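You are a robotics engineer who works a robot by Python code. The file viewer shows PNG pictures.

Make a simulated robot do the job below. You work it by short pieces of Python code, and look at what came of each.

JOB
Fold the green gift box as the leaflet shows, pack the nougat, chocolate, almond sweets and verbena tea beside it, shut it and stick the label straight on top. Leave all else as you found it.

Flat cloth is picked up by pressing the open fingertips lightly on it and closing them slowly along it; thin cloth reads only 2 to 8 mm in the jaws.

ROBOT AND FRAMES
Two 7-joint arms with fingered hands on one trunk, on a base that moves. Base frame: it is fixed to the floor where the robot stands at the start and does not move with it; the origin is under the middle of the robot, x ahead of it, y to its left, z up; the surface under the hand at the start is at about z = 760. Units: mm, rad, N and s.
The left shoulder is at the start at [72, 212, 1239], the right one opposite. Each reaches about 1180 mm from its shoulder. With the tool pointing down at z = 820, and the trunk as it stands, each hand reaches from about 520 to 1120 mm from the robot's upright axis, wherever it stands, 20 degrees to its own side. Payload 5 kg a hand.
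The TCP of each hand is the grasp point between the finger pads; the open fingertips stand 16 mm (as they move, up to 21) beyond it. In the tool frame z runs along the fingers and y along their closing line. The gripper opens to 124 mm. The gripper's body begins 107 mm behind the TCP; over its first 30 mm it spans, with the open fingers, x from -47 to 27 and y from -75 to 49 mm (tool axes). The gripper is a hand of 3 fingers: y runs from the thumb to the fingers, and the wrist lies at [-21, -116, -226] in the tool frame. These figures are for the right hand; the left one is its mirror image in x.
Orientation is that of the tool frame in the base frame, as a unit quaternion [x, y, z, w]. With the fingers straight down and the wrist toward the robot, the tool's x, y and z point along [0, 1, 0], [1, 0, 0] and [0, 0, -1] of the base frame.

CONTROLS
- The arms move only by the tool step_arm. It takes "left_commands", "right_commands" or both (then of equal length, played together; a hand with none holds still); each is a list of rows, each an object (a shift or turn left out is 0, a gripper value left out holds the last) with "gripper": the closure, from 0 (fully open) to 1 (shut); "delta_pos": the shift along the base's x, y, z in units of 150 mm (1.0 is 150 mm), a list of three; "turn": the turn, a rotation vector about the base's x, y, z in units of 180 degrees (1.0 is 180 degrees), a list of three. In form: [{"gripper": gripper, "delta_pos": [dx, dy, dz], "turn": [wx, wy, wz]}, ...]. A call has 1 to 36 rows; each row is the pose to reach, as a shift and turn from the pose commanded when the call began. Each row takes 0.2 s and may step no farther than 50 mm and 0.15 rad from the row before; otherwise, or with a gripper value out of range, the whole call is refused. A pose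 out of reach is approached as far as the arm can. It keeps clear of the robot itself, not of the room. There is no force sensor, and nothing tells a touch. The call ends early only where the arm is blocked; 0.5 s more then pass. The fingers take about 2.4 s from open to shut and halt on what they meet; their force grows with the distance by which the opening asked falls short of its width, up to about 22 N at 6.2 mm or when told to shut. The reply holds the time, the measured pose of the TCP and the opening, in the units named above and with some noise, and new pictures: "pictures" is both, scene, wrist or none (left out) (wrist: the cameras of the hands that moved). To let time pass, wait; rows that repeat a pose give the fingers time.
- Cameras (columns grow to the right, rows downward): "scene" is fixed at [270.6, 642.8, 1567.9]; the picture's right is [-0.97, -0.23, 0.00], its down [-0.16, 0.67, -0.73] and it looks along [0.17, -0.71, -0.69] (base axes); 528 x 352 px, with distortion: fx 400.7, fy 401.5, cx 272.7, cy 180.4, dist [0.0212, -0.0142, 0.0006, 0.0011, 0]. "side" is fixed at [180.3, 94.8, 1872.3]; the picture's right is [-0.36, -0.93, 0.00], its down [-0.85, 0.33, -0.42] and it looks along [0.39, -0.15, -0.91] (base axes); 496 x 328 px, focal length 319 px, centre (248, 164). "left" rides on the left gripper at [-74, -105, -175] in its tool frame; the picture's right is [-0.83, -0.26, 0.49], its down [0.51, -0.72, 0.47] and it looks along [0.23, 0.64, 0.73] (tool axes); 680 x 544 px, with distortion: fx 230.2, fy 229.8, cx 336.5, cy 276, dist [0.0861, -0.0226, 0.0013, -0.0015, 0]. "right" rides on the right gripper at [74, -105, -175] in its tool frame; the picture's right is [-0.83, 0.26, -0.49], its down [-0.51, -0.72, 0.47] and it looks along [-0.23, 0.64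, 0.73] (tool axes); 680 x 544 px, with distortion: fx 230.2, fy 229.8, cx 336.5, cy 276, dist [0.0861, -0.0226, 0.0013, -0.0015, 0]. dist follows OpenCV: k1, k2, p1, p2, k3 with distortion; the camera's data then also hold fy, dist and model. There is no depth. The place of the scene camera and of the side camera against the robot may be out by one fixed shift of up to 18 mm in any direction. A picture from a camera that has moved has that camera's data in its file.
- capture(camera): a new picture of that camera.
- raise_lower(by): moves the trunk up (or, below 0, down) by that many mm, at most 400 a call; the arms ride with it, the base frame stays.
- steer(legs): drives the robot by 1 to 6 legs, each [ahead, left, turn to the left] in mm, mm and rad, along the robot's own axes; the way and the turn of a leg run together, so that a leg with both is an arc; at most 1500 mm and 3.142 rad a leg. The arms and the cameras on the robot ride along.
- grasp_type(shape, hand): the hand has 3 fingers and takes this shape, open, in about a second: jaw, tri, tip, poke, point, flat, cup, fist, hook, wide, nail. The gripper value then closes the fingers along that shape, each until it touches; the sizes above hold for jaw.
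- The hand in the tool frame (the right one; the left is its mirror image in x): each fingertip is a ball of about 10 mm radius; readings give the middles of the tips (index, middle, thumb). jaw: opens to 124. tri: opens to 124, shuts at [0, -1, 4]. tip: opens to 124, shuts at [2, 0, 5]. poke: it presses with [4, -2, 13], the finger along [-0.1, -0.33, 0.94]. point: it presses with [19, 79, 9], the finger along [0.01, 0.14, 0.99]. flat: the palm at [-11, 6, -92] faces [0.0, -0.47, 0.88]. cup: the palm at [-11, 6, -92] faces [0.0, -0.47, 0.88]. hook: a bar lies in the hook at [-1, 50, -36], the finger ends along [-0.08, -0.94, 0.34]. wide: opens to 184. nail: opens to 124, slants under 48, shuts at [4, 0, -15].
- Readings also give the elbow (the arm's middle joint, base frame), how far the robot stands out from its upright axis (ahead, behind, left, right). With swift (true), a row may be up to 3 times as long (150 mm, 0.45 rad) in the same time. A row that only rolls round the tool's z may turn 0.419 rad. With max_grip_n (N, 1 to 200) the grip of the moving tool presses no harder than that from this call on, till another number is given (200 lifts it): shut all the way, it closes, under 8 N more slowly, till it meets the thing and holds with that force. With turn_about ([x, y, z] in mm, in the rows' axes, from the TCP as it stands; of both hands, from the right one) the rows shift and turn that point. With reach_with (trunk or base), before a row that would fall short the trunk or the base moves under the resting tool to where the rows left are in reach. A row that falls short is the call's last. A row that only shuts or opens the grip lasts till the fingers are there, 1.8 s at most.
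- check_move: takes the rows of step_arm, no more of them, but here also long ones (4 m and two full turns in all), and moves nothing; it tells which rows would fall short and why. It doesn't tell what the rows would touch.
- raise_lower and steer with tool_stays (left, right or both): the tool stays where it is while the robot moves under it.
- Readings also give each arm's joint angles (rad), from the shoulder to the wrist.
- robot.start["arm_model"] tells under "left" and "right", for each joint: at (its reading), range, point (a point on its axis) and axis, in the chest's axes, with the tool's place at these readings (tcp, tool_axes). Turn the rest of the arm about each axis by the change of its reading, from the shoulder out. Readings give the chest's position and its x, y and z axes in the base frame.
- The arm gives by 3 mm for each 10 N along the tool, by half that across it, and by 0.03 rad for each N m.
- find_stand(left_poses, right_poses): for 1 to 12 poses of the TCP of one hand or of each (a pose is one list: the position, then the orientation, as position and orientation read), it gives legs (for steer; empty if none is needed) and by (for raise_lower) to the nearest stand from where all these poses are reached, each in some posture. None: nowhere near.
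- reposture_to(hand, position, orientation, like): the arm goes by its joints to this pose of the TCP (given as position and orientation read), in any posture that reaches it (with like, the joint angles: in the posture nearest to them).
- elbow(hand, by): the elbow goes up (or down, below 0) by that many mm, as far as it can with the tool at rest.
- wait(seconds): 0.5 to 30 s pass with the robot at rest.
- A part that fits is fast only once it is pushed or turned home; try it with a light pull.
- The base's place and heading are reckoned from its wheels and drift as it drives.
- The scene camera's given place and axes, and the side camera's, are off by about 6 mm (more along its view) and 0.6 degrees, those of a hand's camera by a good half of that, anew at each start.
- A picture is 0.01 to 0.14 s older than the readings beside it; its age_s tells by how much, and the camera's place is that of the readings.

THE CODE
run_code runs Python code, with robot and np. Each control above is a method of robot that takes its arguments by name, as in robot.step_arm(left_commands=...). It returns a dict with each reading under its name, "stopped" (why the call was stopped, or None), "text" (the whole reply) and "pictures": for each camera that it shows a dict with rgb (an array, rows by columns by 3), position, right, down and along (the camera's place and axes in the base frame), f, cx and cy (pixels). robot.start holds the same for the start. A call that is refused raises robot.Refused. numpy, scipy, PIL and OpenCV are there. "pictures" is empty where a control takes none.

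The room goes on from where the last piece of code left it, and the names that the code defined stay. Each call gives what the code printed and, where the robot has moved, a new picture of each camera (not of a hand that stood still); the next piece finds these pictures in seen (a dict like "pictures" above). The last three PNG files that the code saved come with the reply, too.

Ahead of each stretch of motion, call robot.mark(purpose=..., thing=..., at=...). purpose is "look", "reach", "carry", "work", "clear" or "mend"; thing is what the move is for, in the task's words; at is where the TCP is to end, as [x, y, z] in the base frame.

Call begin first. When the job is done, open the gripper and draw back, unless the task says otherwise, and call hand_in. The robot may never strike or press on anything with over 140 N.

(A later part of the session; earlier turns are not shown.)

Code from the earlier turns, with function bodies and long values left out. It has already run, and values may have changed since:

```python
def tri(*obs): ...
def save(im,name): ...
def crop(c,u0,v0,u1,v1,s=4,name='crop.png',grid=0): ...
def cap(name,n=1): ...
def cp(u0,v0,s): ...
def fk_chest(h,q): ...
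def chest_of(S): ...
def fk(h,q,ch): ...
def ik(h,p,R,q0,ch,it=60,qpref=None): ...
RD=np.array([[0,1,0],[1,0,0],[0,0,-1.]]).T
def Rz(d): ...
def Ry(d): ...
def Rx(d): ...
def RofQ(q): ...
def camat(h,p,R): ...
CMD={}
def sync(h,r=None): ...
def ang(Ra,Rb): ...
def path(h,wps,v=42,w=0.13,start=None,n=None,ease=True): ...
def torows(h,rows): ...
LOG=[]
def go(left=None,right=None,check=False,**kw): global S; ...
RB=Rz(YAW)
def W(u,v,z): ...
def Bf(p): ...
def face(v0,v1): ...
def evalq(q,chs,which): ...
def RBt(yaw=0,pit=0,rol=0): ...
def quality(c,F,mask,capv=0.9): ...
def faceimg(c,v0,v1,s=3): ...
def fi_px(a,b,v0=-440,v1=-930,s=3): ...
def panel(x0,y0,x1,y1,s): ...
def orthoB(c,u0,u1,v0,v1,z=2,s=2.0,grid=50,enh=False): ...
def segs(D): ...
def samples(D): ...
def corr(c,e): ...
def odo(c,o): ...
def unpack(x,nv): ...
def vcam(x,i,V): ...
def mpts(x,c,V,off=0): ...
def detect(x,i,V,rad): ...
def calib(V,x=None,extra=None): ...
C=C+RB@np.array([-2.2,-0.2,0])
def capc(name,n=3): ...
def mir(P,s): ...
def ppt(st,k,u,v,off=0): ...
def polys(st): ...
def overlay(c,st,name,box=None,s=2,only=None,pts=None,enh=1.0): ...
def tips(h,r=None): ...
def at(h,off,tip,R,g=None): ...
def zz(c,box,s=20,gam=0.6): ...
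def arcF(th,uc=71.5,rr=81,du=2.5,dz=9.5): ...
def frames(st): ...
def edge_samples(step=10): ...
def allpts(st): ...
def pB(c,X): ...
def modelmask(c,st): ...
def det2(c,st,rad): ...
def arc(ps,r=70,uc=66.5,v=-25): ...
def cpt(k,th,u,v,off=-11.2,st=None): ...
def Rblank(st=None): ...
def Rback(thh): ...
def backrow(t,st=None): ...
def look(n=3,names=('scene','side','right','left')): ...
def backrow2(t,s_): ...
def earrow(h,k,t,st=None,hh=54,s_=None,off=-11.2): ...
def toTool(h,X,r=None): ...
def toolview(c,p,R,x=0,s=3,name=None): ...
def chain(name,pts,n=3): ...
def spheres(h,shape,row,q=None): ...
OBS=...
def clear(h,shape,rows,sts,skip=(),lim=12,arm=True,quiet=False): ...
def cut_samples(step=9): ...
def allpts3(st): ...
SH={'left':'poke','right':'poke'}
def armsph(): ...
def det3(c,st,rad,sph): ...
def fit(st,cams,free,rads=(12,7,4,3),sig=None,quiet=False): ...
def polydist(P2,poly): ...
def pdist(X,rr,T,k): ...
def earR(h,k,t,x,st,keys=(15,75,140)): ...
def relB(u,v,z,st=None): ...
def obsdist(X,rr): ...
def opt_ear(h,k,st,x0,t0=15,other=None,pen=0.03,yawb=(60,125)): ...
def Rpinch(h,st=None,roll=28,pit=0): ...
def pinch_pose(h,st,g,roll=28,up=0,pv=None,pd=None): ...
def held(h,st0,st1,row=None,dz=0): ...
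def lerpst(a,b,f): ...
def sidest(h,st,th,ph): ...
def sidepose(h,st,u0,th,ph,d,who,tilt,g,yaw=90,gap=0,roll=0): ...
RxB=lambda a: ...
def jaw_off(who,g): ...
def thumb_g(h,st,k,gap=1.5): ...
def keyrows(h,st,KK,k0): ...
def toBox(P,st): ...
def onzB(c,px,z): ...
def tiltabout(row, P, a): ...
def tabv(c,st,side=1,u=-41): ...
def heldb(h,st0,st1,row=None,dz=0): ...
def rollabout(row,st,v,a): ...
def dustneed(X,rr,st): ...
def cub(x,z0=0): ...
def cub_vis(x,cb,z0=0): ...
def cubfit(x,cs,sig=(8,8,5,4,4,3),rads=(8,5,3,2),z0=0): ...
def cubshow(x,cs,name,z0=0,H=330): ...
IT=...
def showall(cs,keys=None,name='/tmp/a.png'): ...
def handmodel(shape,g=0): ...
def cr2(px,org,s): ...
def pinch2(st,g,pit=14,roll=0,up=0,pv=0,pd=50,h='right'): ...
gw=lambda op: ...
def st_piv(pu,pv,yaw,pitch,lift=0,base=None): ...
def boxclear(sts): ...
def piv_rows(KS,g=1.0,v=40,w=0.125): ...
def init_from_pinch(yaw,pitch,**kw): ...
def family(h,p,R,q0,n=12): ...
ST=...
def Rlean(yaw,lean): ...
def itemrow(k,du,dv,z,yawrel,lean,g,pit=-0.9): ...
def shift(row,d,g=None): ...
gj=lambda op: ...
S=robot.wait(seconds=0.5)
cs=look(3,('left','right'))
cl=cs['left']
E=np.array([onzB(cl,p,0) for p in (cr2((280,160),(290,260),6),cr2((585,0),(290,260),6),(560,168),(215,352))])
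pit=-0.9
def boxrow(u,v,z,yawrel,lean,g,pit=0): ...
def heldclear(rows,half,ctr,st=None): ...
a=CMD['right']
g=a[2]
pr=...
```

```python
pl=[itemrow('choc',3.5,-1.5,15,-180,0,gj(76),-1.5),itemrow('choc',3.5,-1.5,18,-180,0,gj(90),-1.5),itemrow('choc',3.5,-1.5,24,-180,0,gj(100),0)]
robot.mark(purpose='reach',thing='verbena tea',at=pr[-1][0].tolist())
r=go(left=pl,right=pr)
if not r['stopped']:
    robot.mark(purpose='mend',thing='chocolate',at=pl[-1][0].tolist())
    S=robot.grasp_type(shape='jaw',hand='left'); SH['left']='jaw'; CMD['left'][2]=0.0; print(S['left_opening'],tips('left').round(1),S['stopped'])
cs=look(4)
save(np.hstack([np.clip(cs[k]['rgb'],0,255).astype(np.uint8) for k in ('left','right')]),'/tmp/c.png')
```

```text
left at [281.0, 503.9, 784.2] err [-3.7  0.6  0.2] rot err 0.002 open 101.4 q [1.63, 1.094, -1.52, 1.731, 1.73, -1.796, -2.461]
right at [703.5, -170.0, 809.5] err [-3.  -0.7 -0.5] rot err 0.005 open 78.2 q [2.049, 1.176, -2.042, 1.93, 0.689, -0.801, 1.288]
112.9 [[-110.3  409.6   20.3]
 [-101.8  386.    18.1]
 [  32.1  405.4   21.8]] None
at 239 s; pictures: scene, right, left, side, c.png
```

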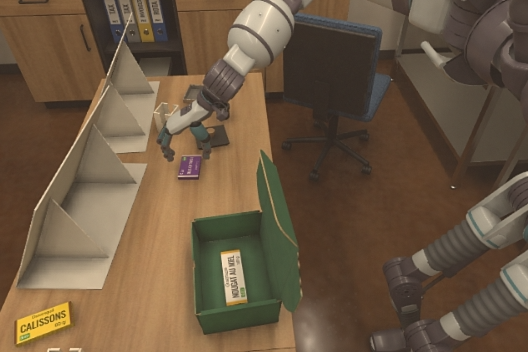

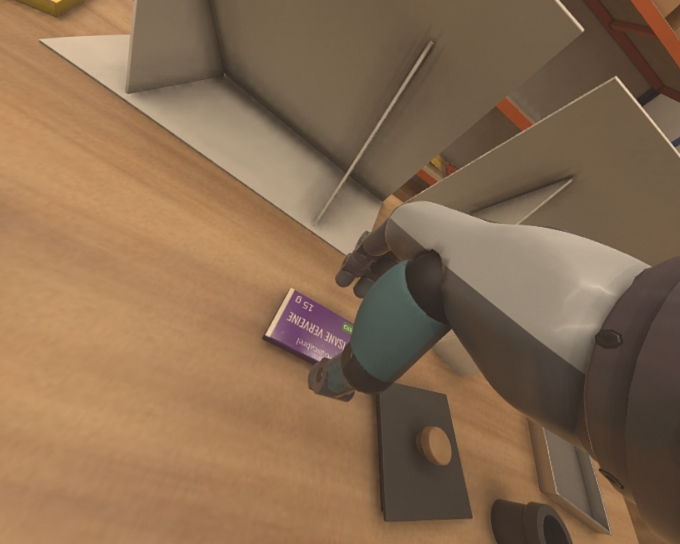

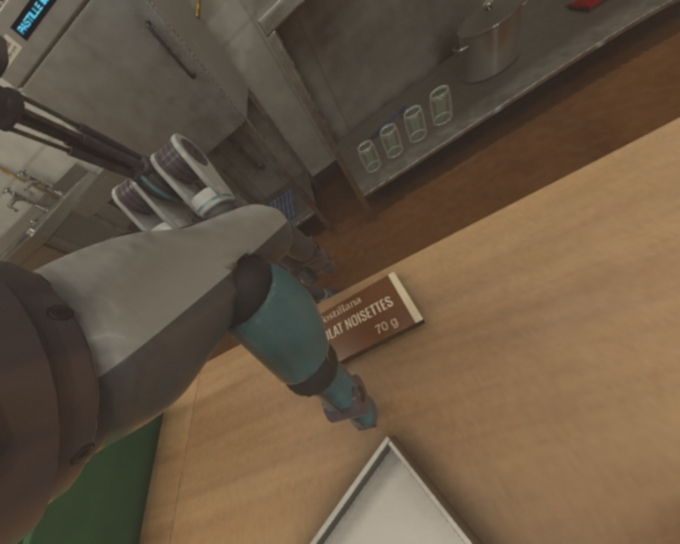

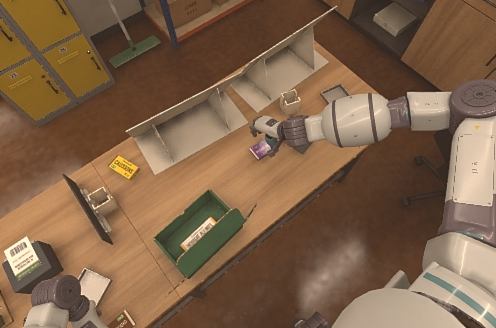

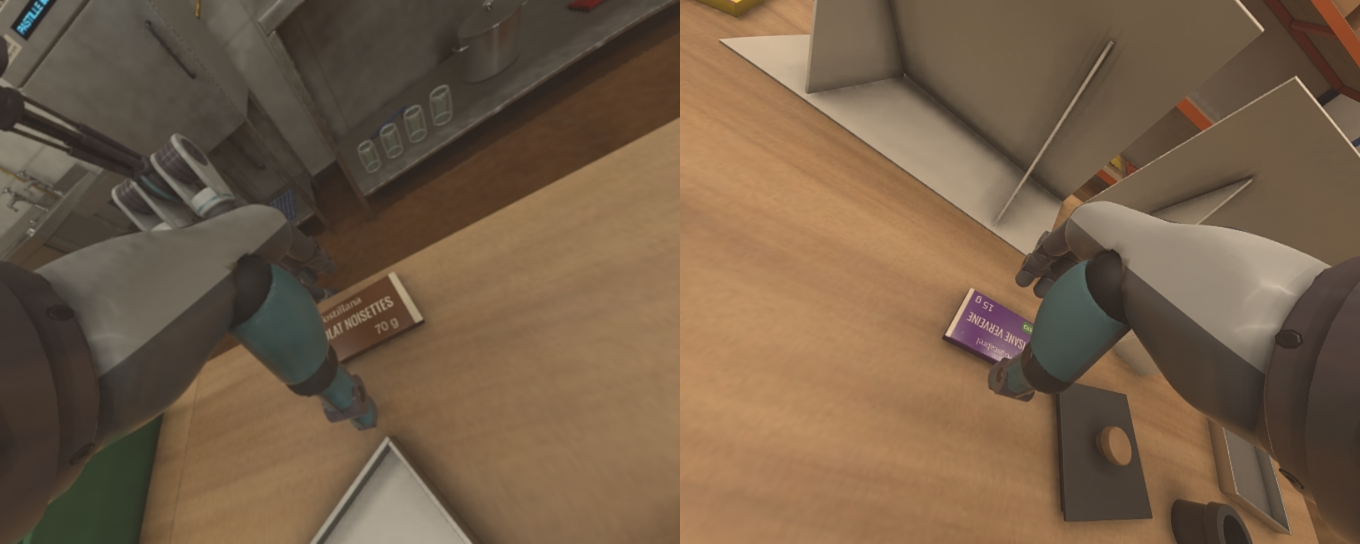

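```python
cs=look(8)
crop(cs['right']['rgb'],255,280,355,375,s=10,name='/tmp/a.png'); crop(cs['left']['rgb'],320,260,440,370,s=9,name='/tmp/b.png')
save(np.vstack([np.hstack([crop(cs['scene']['rgb'],168,148,208,188,s=14,name=None),crop(cs['right']['rgb'],20,0,90,40,s=14,name=None)]),np.pad(crop(cs['scene']['rgb'],8,297,80,350,s=14,name=None),((0,0),(0,1540-1008),(0,0)))]),'/tmp/c.png')
```

```text
at 246 s; pictures: a.png, b.png, c.png
```

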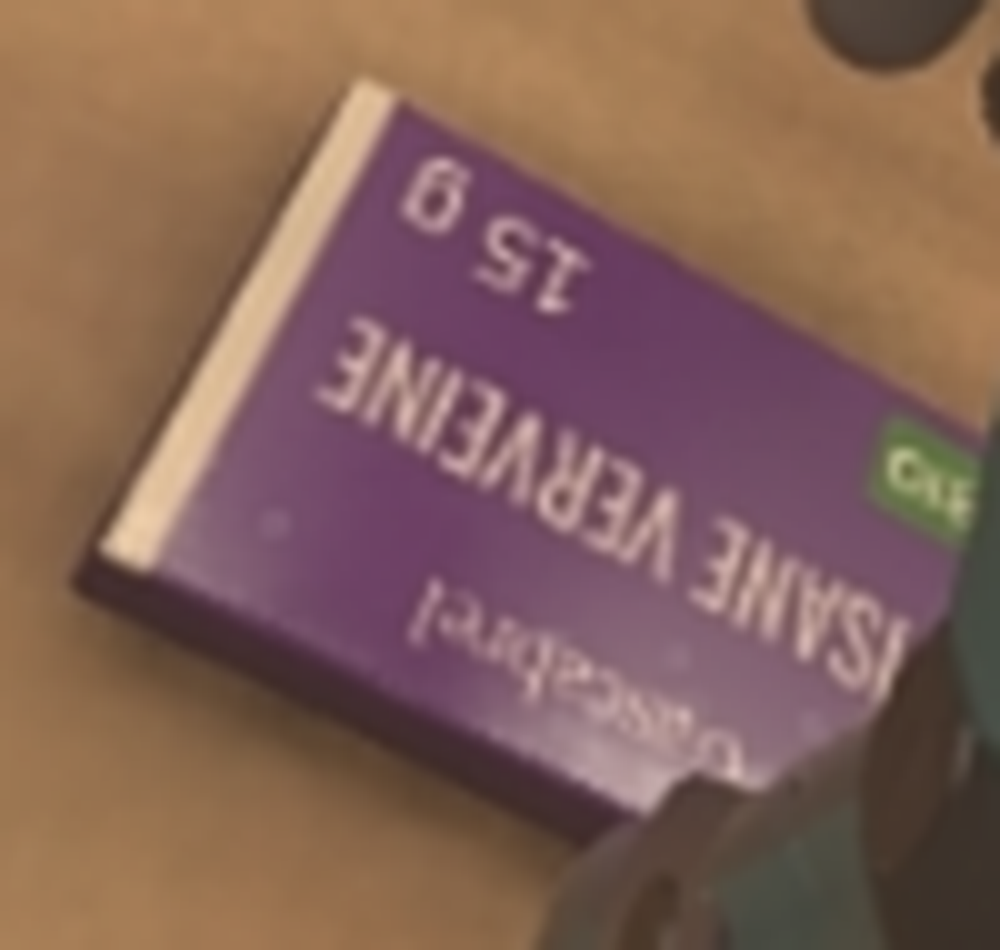

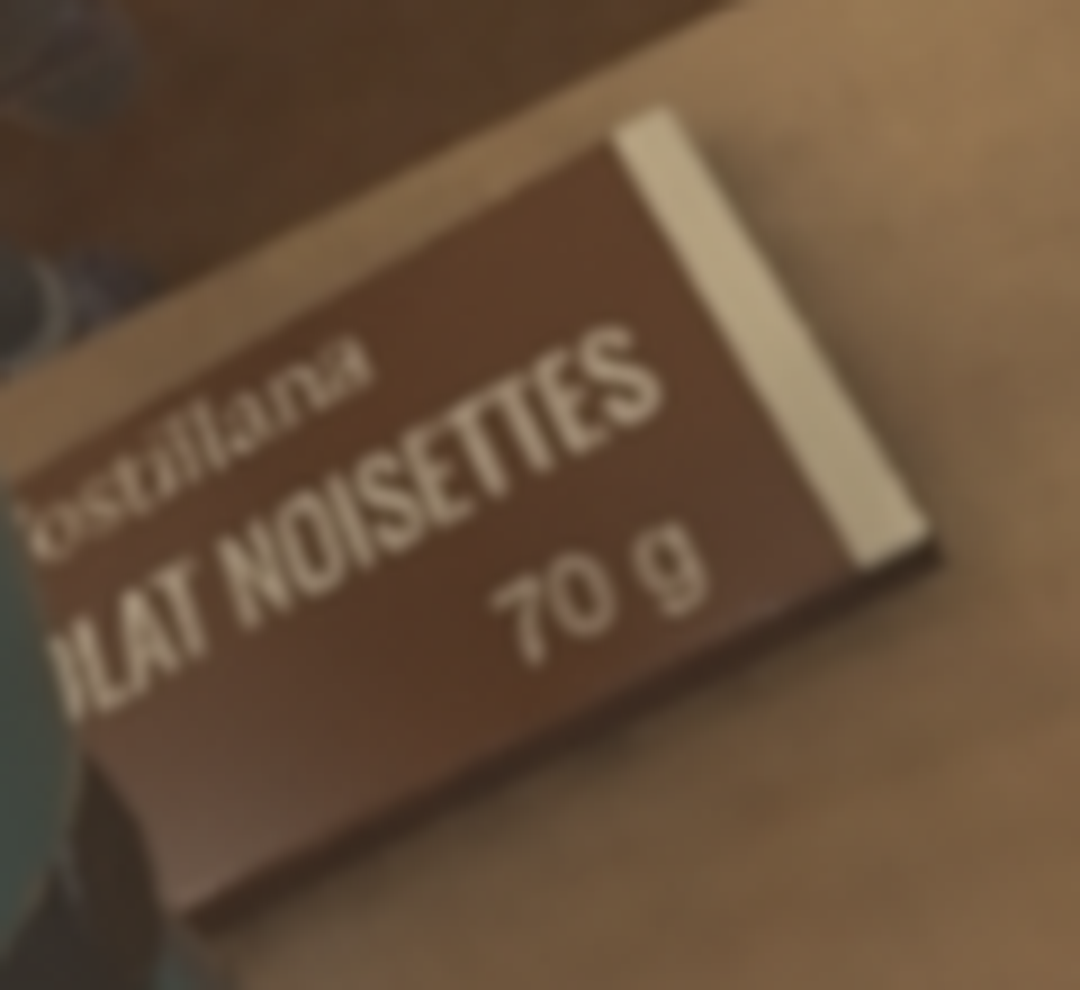

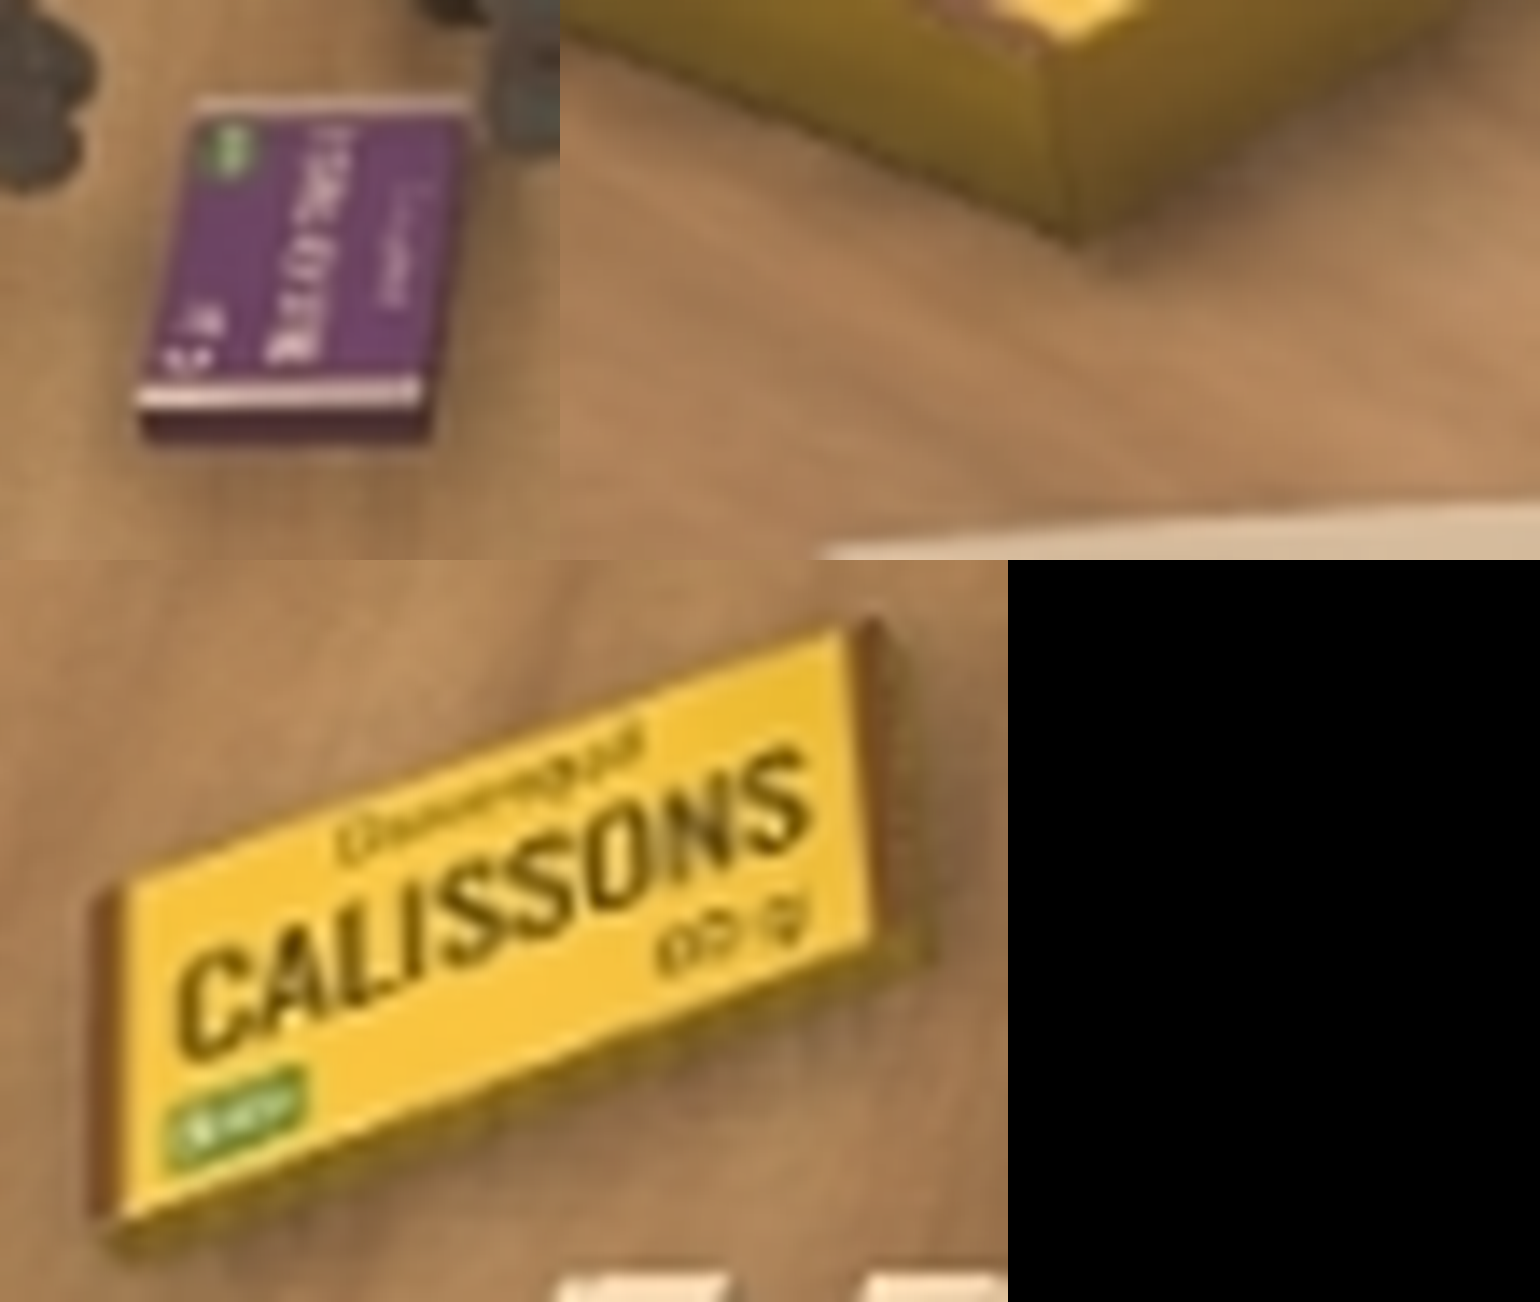

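```python
def thick(c,top,bot):
    P=onzB(c,bot,0); zs=np.arange(0,30,0.1); uv=pB(c,P+np.c_[0*zs,0*zs,zs]); return P.round(1),zs[np.argmin(np.linalg.norm(uv-np.array(top),axis=1))]
def thick2(c,top,botA,botB):
    A,B=onzB(c,botA,0),onzB(c,botB,0); d=(B-A)/np.linalg.norm(B-A); n=np.array([-d[1],d[0],0]); zs=np.arange(0,30,0.1)
    return zs[np.argmin([abs((onzB(c,top,z)-A)@n) for z in zs])]
cr_,cl=cs['right'],cs['left']; f=lambda p:cr2(p,(255,280),10)
print('verb',thick(cr_,f((98,549)),f((68,588))),thick2(cr_,f((400,695)),f((68,588)),f((580,852))))
f2=lambda p:cr2(p,(320,260),9)
print('choc',thick(cl,f2((932,530)),f2((945,563))),thick2(cl,f2((500,748)),f2((945,563)),f2((200,935))))
f3=lambda p:cr2((p[0]-560,p[1]),(20,0),14); print('calis',thick(cr_,f3((1050,62)),f3((1083,252))))
f4=lambda p:cr2(p,(168,148),14); print('verb scene',thick(cs['scene'],f4((280,408)),f4((285,447))))
f5=lambda p:cr2((p[0],p[1]-560),(8,297),14); print('calis scene',thick2(cs['scene'],f5((500,1083)),f5((130,1262)),f5((940,965))))
print([onzB(cs['scene'],f5(p),14).round(1) for p in ((88,900),(878,617),(908,925),(88,1232))])
print([onzB(cr_,f(p),13).round(1) for p in ((362,73),(98,549),(640,818),(985,435))],[onzB(cs['scene'],f4(p),13).round(1) for p in ((195,97),(473,95),(422,405),(133,410))])
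print([onzB(cl,f2(p),8.5).round(1) for p in ((665,102),(932,530),(180,915),(20,475))],[onzB(cl,f2(p),0).round(1) for p in ((0,383),(745,0))])
```

```text
verb (array([ 107.5, -321.3,    0. ]), np.float64(11.200000000000001)) 13.600000000000001
choc (array([-14.9, 470.7,   0. ]), np.float64(8.1)) 7.7
calis (array([372.8,  39.6,   0. ]), np.float64(13.3))
verb scene (array([ 137.1, -324.2,    0. ]), np.float64(10.8))
calis scene 10.5
[array([476.9,  73.9,  14. ]), array([372.7,  40.6,  14. ]), array([356.2,  92.6,  14. ]), array([459.9, 125.7,  14. ])]
[array([ 165., -326.,   13.]), array([ 107. , -320.8,   13. ]), array([ 102.6, -378.2,   13. ]), array([ 157.6, -408.3,   13. ])] [array([ 157.7, -423.3,   13. ]), array([  98. , -416.8,   13. ]), array([ 107.4, -319.4,   13. ]), array([ 165.9, -324.9,   13. ])]
[array([-70.6, 469.2,   8.5]), array([-14.8, 471.4,   8.5]), array([-12. , 388.7,   8.5]), array([-67.9, 382.5,   8.5])] [array([-87.8, 378.7,   0. ]), array([-83.8, 482.2,   0. ])]
at 246 s; pictures: none, as the robot has not moved
```

```python
IT['verbena']=np.array([132.2,-371.2,-5.3,58,98,12.]); OBS['verbena']=(132.2,-371.2,-5.3,29,49,12)
IT['calis']=np.array([416.4,83.2,17.7,109,55,12.5]); OBS['calis']=(416.4,83.2,17.7,54.5,27.5,12.5)
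IT['choc']=np.array([-40.7,403.5,2.1,56,134,8.]); OBS['choc']=(-40.7,403.5,2.1,28,67,8); OBS.pop('nougat',None)
Rc=RBt(-181,10.4); e=np.array([2.9,-1.7,0])
def edgerow(op,z=11.3,R=Rc,fu=-104.5):
    g=gj(op); D=(143.5-122*g)*np.cos(np.radians(11.6))
    return list(at('left',jaw_off('t',g),np.array([fu+D,405,z])+e,R,g))
pl=path('left',[edgerow(98,22,RBt(-180,5),-109),edgerow(90,13,Rc,-106)],v=12,w=0.06)
print(len(pl)); clear('left','jaw',pl,ST,lim=10)
pl2=[edgerow(op) for op in (84,78,72,66,60,55)]+[[*edgerow(53)[:2],gj(46)]]*2
clear('left','jaw',pl2,ST,lim=10,skip=[('*','choc')])
robot.mark(purpose='mend',thing='chocolate',at=pl2[-1][0].tolist())
r=go(left=pl); print(tips('left').round(1))
```

```text
4
left [(2.0, 3, 'ttip', 'table'), (6.6, 3, 'itip', 'table'), (6.6, 3, 'mtip', 'table'), (6.8, 3, 'ttip', 'choc'), (8.1, 3, 'middle', 'table')]
left [(-0.5, 7, 'ttip', 'table'), (1.6, 6, 'mtip', 'table'), (1.8, 6, 'itip', 'table'), (4.4, 6, 'middle', 'table')]
left at [267.3, 502.0, 767.2] err [-2.4  0.6  1.7] rot err 0.004 open 91.6 q [1.585, 1.189, -1.513, 1.883, 1.585, -1.63, -2.459]
[[-104.3  414.3   -8.3]
 [-104.5  390.2   -7.8]
 [   0.2  404.7   13.1]]
at 247 s; pictures: scene, left, side
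```

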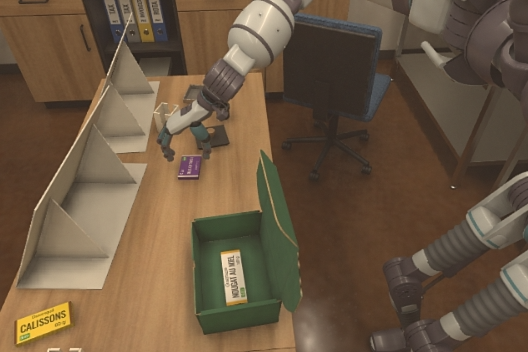

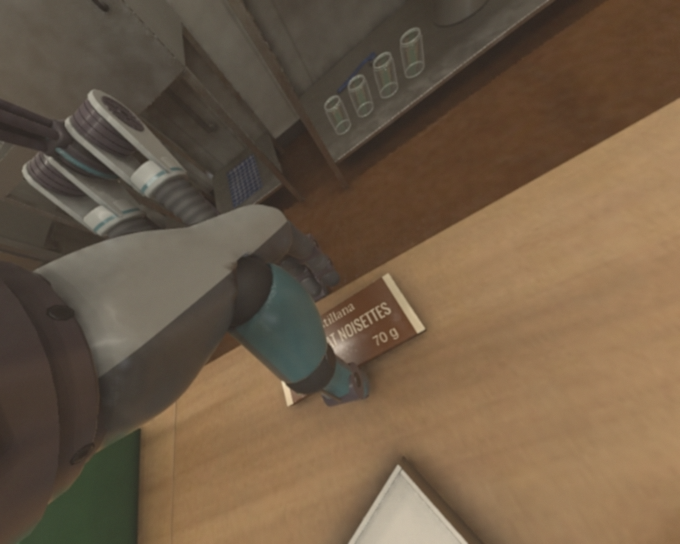

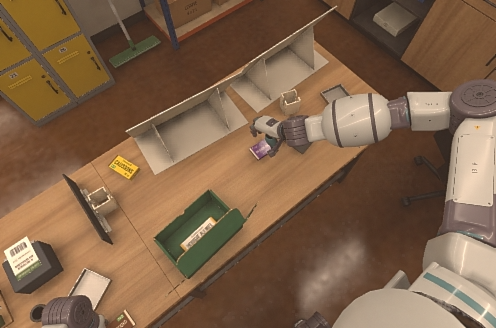

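```python
pl2=[edgerow(op,11.2,fu=-106) for op in (84,78,72,66,60,55)]+[[*edgerow(53,11.2,fu=-106)[:2],gj(46)]]*2
r=go(left=pl2,max_grip_n=12); print(tips('left').round(1))
cs=look(2,('left',)); crop(cs['left']['rgb'],260,240,440,420,s=5,name='/tmp/a.png');
```

```text
left at [249.8, 494.1, 768.4] err [-2.9 -0.8  0.9] rot err 0.004 open 47.7 q [1.571, 1.216, -1.511, 1.929, 1.581, -1.621, -2.442]
[[-100.2  414.3   -1.5]
 [ -99.5  387.5   -2.7]
 [ -29.   403.6   11.8]]
at 250 s; pictures: scene, left, side, a.png
```

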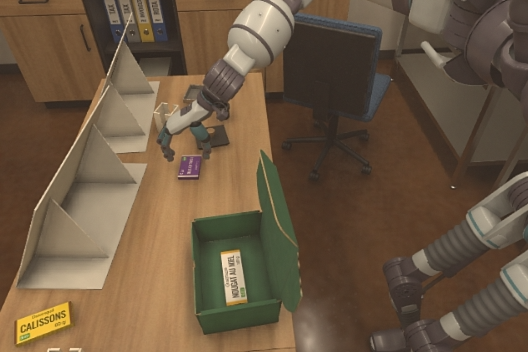

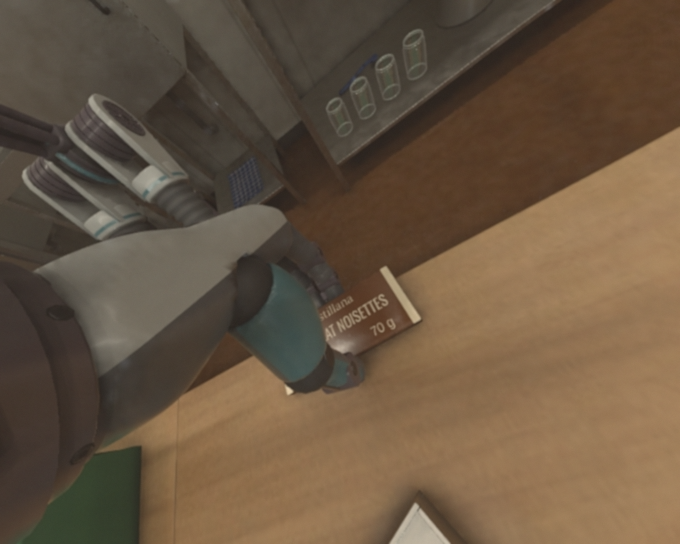

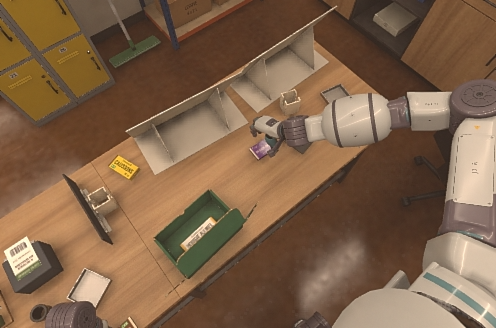

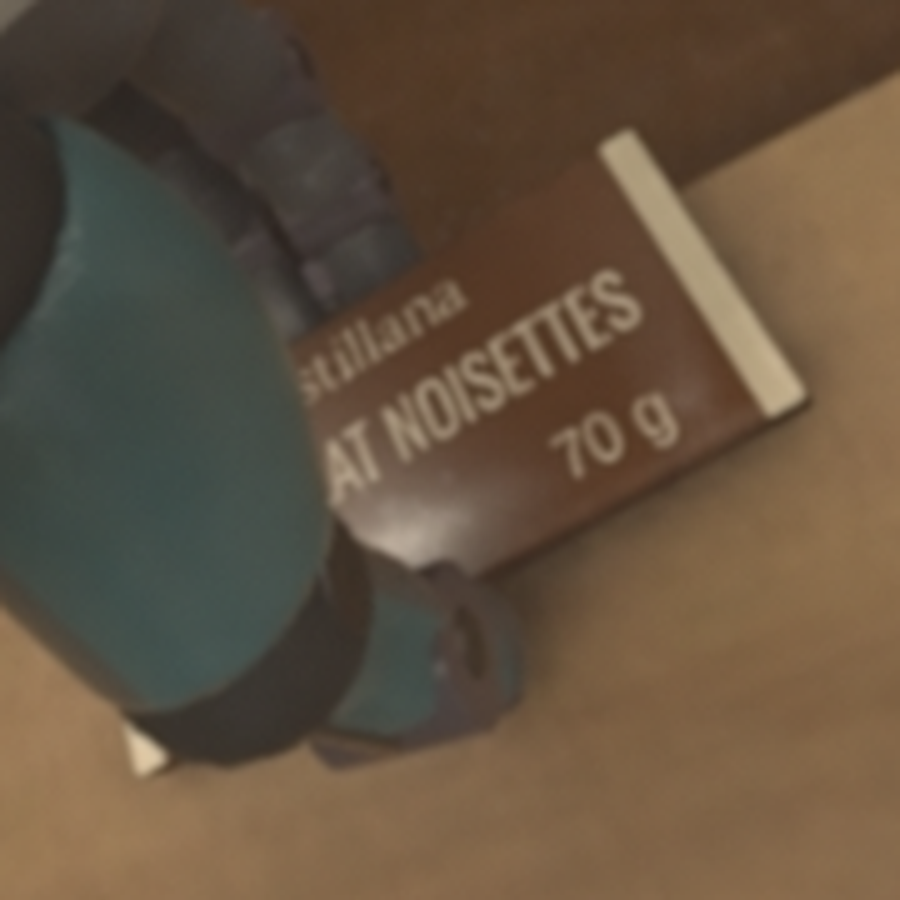

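```python
cl=cs['left']; f=lambda p:cr2(p,(260,240),5)
A=onzB(cl,f((808,395)),8); Bq=onzB(cl,f((140,777)),8); print(A,Bq,np.linalg.norm(A-Bq))
for z in (8,11,14,17,20,23): P=onzB(cl,f((632,128)),z); print(z,P.round(1),np.linalg.norm(P-A).round(1),((P-A)@(Bq-A)/np.linalg.norm(A-Bq)).round(1))
print(onzB(cl,f((690,185)),0),S['left_fingertips'])
```

```text
[-40.1 470.5   8. ] [-36.1 335.5   8. ] 135.07986543816295
8 [-95.8 469.    8. ] 55.7 -0.2
11 [-94.3 469.1  11. ] 54.3 -0.3
14 [-92.8 469.2  14. ] 53.0 -0.3
17 [-91.3 469.3  17. ] 52.0 -0.3
20 [-89.8 469.4  20. ] 51.1 -0.4
23 [-88.3 469.5  23. ] 50.5 -0.4
[-83.8 472.3   0. ] [[-9.7, 30.2, 4.4], [17.1, 29.3, 5.9], [-0.2, -42.4, 4.5]]
at 250 s; pictures: none, as the robot has not moved
```

```python
b=CMD['left']; pl=[shift(b,(0,0,7),gj(42)),shift(b,(0,0,16),gj(42)),shift(b,(14,0,27),gj(42)),shift(b,(30,0,34),gj(42))]
robot.mark(purpose='carry',thing='chocolate',at=pl[-1][0].tolist())
r=go(left=pl); print(tips('left').round(1),S['left_fingertips'])
cs=look(2,('left','scene','side')); crop(cs['left']['rgb'],260,240,440,420,s=5,name='/tmp/a.png');
```

```text
left at [278.6, 505.1, 801.8] err [-2.3  0.   0.3] rot err 0.003 open 48.1 q [1.613, 1.189, -1.468, 1.887, 1.621, -1.696, -2.454]
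[[-69.4 414.9  32. ]
 [-68.7 388.1  30.7]
 [  1.7 405.2  45.5]] [[-9.7, 30.2, 4.4], [17.1, 29.3, 5.9], [-1.1, -42.4, 4.0]]
at 251 s; pictures: scene, left, side, a.png
```

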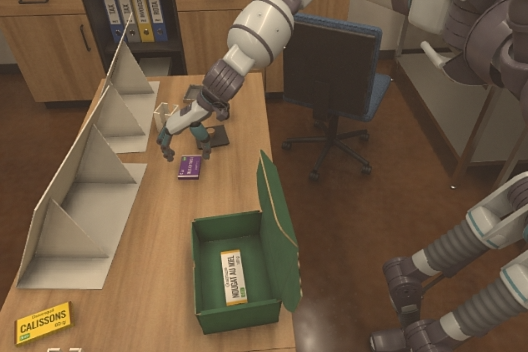

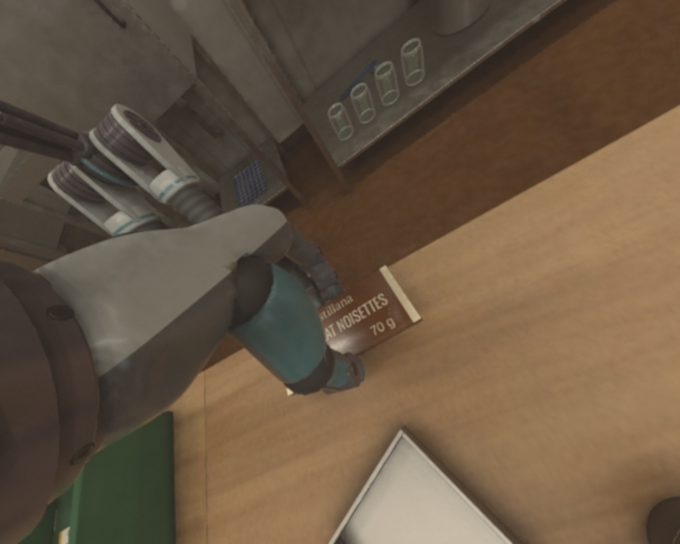

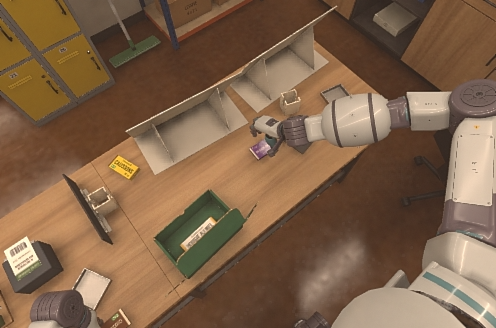

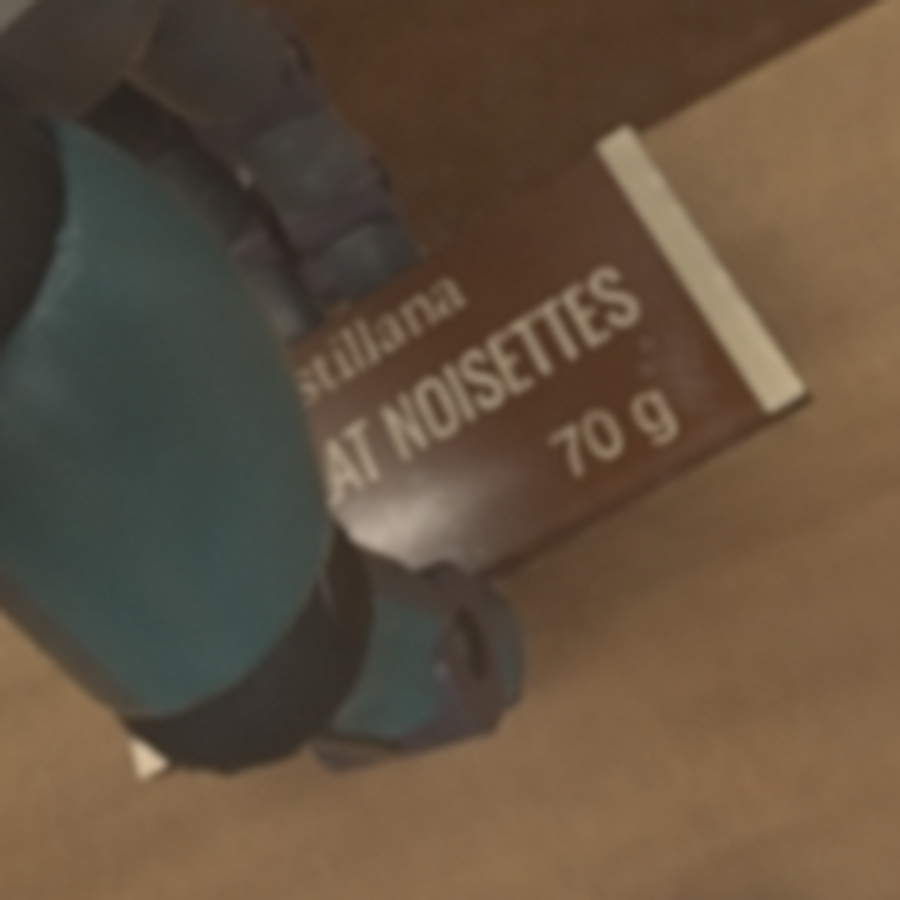

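```python
l=[l for l in LOG if abs(l['time']-250)<0.8][-1]; pT=np.array(l['left_position']); RT=RofQ(l['left_orientation'])
rel_c=RT.T@(W(-66.1,402.2,4)-pT); relR=RT.T@RB@Rz(1.7); print(l['time'],rel_c)
NG=cubfit(np.array([25,20,3.7,44,140,13.]),[cs['scene'],cs['side']],sig=(6,6,4,1,1,1),rads=(4,3,2),z0=2.3); print(toBox([NG[0],NG[1],2.3],ST))
cubshow(NG,[cs['scene'],cs['side']],'/tmp/a.png',z0=2.3)
def holdrow(P,yaw,tilt,g,relp,relRot):  # pose of the hand for an item centre P (B), yaw, tilt about its v axis
    Ri=RB@Rz(yaw)@Ry(tilt); R=Ri@relRot.T; return [W(*P)-R@relp,R,g]
g=CMD['left'][2]; nb=toBox([NG[0],NG[1],2.3],ST); e=np.array([2.6,-0.8,0])
def crow(u,v,z,tilt=2): return holdrow(relB(u,v,z)+e,ST['yaw'],tilt,g,rel_c,relR)
pl=path('left',[holdrow((0,330,100),2,1,g,rel_c,relR),crow(14,190,128),crow(12,25,118),crow(8,nb[1],70),crow(nb[0]+2,nb[1],22.5)],v=34)
print(len(pl)); clear('left','jaw',pl,ST,lim=24,skip=[('*','choc')]); heldclear(pl,(67,28,8),rel_c); go(left=pl,check=True);
```

```text
249.8 [ 1.8 -4.6  5.3]
55 [ 22.9  20.2   4.1  45.  139.4  13. ] [0.3 0.7 0.5 0.5 0.8 0.9]
[1.2 0.8 1.1]
16
left [(5.3, 15, 'mtip', 'base'), (5.6, 15, 'itip', 'base'), (7.6, 15, 'mtip', 'table'), (7.9, 15, 'itip', 'table'), (12.3, 15, 'middle', 'base'), (14.6, 15, 'middle', 'table'), (15.2, 15, 'ttip', 'base'), (17.5, 15, 'ttip', 'table'), (22.3, 15, 'middle', 'back'), (23.5, 15, 'index', 'back')]
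held {'base': (np.float64(7.8), 15)}
every row is in reach
left fingertips at the last pose, as now bent (base frame): [[435.0, 165.0, 778.0], [445.0, 142.0, 778.0], [505.0, 183.0, 790.0]]
at 251 s; pictures: scene, side, a.png
```

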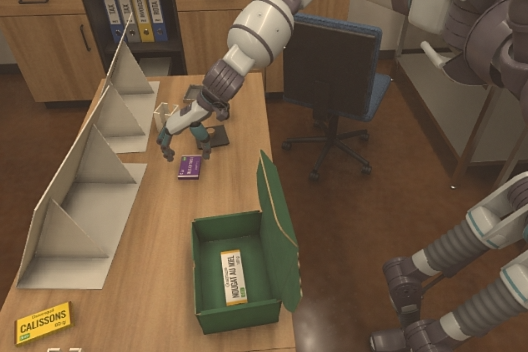

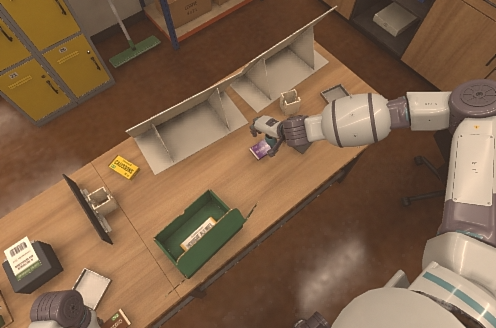

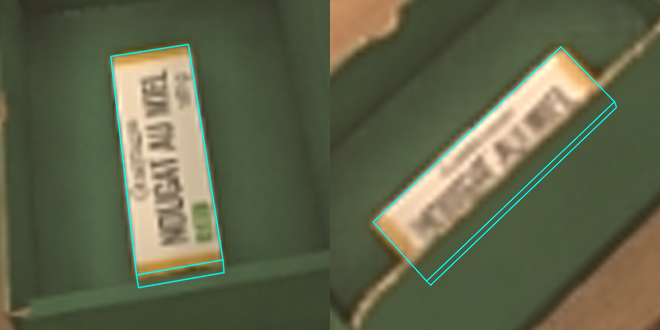

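```python
pl=path('left',[holdrow((0,330,100),2,1,g,rel_c,relR),crow(14,190,128),crow(12,25,118),crow(8,nb[1],70),crow(nb[0]+1,nb[1],21)],v=34)
robot.mark(purpose='carry',thing='chocolate',at=pl[-1][0].tolist())
r=go(left=pl); print(tips('left').round(1),Bf(np.array(S['left_elbow'])))
print(toBox(Bf(np.array(S['left_position'])+RofQ(S['left_orientation'])@rel_c),ST))
```

```text
left at [463.6, 167.6, 785.0] err [-3.1  2.3 -0.6] rot err 0.005 open 48.0 q [1.663, 0.485, -1.51, 1.663, 1.681, -1.658, -1.937]
[[-9.1 33.  16.1]
 [-8.1  8.4 15.5]
 [61.5 26.4 27.6]] [-98.5 400.4 314.1]
[ 2.8  3.3 19.3]
at 255 s; pictures: scene, left, side
```

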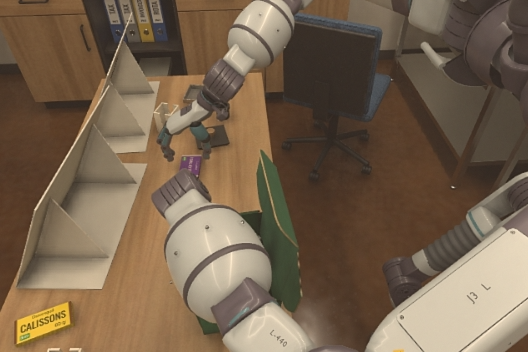

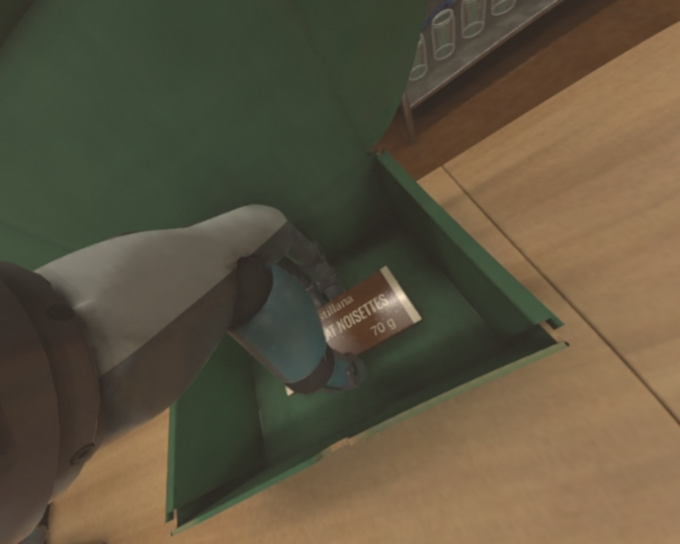

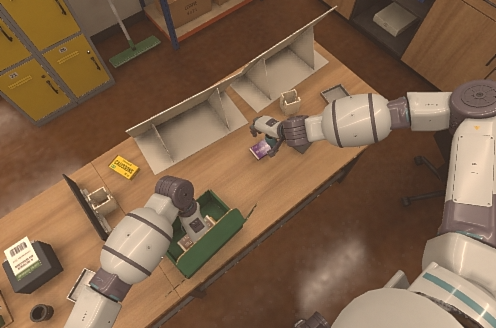

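```python
b=CMD['left']
robot.mark(purpose='clear',thing='chocolate',at=b[0].tolist())
r=go(left=[shift(b,(0,-1,-1)),shift(b,(0,-1,-1),gj(76))]); print(tips('left').round(1))
OBS.pop('choc',None); b=CMD['left']
pl=path('left',[shift(b,(4,0,45)),shift(b,(22,8,108)),(W(190,70,160),RBt(-135,3),gj(78)),(W(350,92,125),RBt(-88,0),gj(78)),itemrow('calis',0,0,48,-90,0,gj(78),-1)],v=42)
print(len(pl)); clear('left','jaw',pl,ST,lim=24); go(left=pl,check=True);
```

```text
left at [463.9, 165.6, 784.9] err [-3.2  1.3  0.3] rot err 0.002 open 79.7 q [1.665, 0.48, -1.51, 1.658, 1.688, -1.665, -1.939]
[[-35.   30.3  12.9]
 [-28.1   6.3  13.4]
 [ 69.1  23.5  28.6]]
19
left [(17.9, 16, 'index', 'easel'), (18.8, 0, 'middle', 'back'), (18.8, 0, 'middle', 'lid'), (19.5, 0, 'ttip', 'front'), (20.0, 0, 'index', 'back'), (20.1, 0, 'index', 'lid'), (20.8, 15, 'middle', 'easel'), (21.5, 0, 'thumb', 'front')]
left hand would fall short: row 19 (row 19: the arm is stretched; short by 9.0 mm and 0.017 rad; the last pose is in reach with the trunk moved by -50.0 mm; with reach_with the robot looks for a place from which the rows are in reach)
left fingertips at the last pose, as now bent (base frame): [[840.0, 310.0, 805.0], [857.0, 329.0, 804.0], [784.0, 398.0, 804.0]]
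at 256 s; pictures: scene, left, side
```

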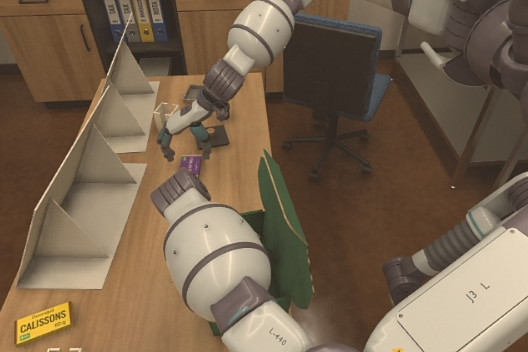

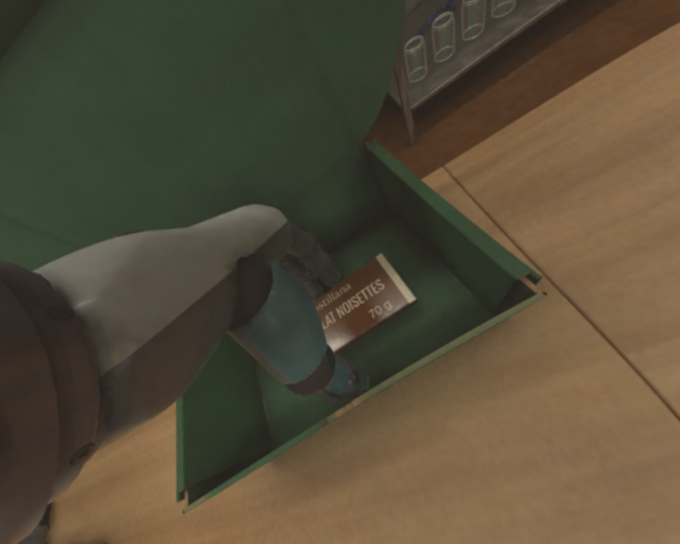

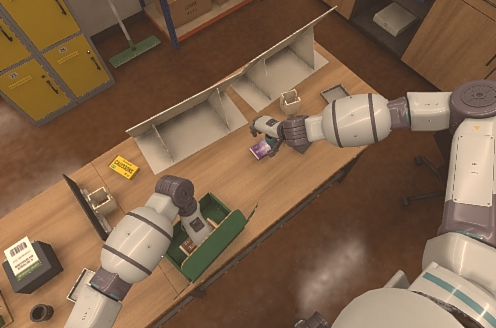

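```python
cs=look(3); al=[cs[k] for k in ('scene','side','left')]
st=dict(ST,u=ST['u']-16,yaw=ST['yaw']+3)
st=fit(st,al,['u','v','yaw'],rads=(14,9,5,3))
ST=fit(st,al,['u','v','yaw','front','back','lid','tuck','dustL','dustR'],rads=(5,3,2),sig=dict(back=2,tuck=2,dustL=3,dustR=3,lid=2,front=2))
save(np.hstack([overlay(cs['scene'],ST,None,(170,130,330,350),s=3.7),overlay(cs['left'],ST,None,(130,100,580,544),s=814/444)]),'/tmp/b.png')
print([toBox(t,ST).round(1) for t in tips('left')]); clear('left','jaw',[[np.array(S['left_position']),RofQ(S['left_orientation']),gj(80)]],ST,lim=25)
print([toBox(onzB(cs['left'],p,23.5),ST).round(1) for p in ((382,254),(416,299),(331,351))])
```

```text
[92, 91, 43] rms 0.88 {'u': '10.4(0.2)', 'v': '20.8(0.2)', 'yaw': '6.4(0.1)'}
[94, 90, 43] rms 0.81 {'u': '16.8(1.8)', 'v': '21.6(0.3)', 'yaw': '6.2(0.1)', 'front': '85.0(2.0)', 'back': '77.1(1.1)', 'lid': '1.4(1.3)', 'tuck': '43.0(0.6)', 'dustL': '3.9(0.8)', 'dustR': '12.6(1.0)'}
[array([-50.6,  14.2,  11.8]), array([-46.3, -10.4,  12.2]), array([52.2, -3.8, 27.5])]
left [(0.2, 0, 'mtip', 'base'), (0.9, 0, 'itip', 'base'), (2.5, 0, 'mtip', 'table'), (3.2, 0, 'itip', 'table'), (7.5, 0, 'middle', 'base'), (9.8, 0, 'middle', 'table'), (14.9, 0, 'ttip', 'front'), (16.5, 0, 'ttip', 'base'), (16.7, 0, 'middle', 'back'), (17.3, 0, 'thumb', 'front'), (18.8, 0, 'ttip', 'table'), (19.0, 0, 'index', 'back'), (19.1, 0, 'mtip', 'back'), (22.0, 0, 'index', 'base'), (22.0, 0, 'itip', 'back'), (24.3, 0, 'index', 'table'), (24.9, 0, 'middle', 'lid')]
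[array([-32.3,  71.5,  22.3]), array([22.3, 71.4, 22.3]), array([ 20. , -16.1,  22.3])]
at 256 s; pictures: b.png
```

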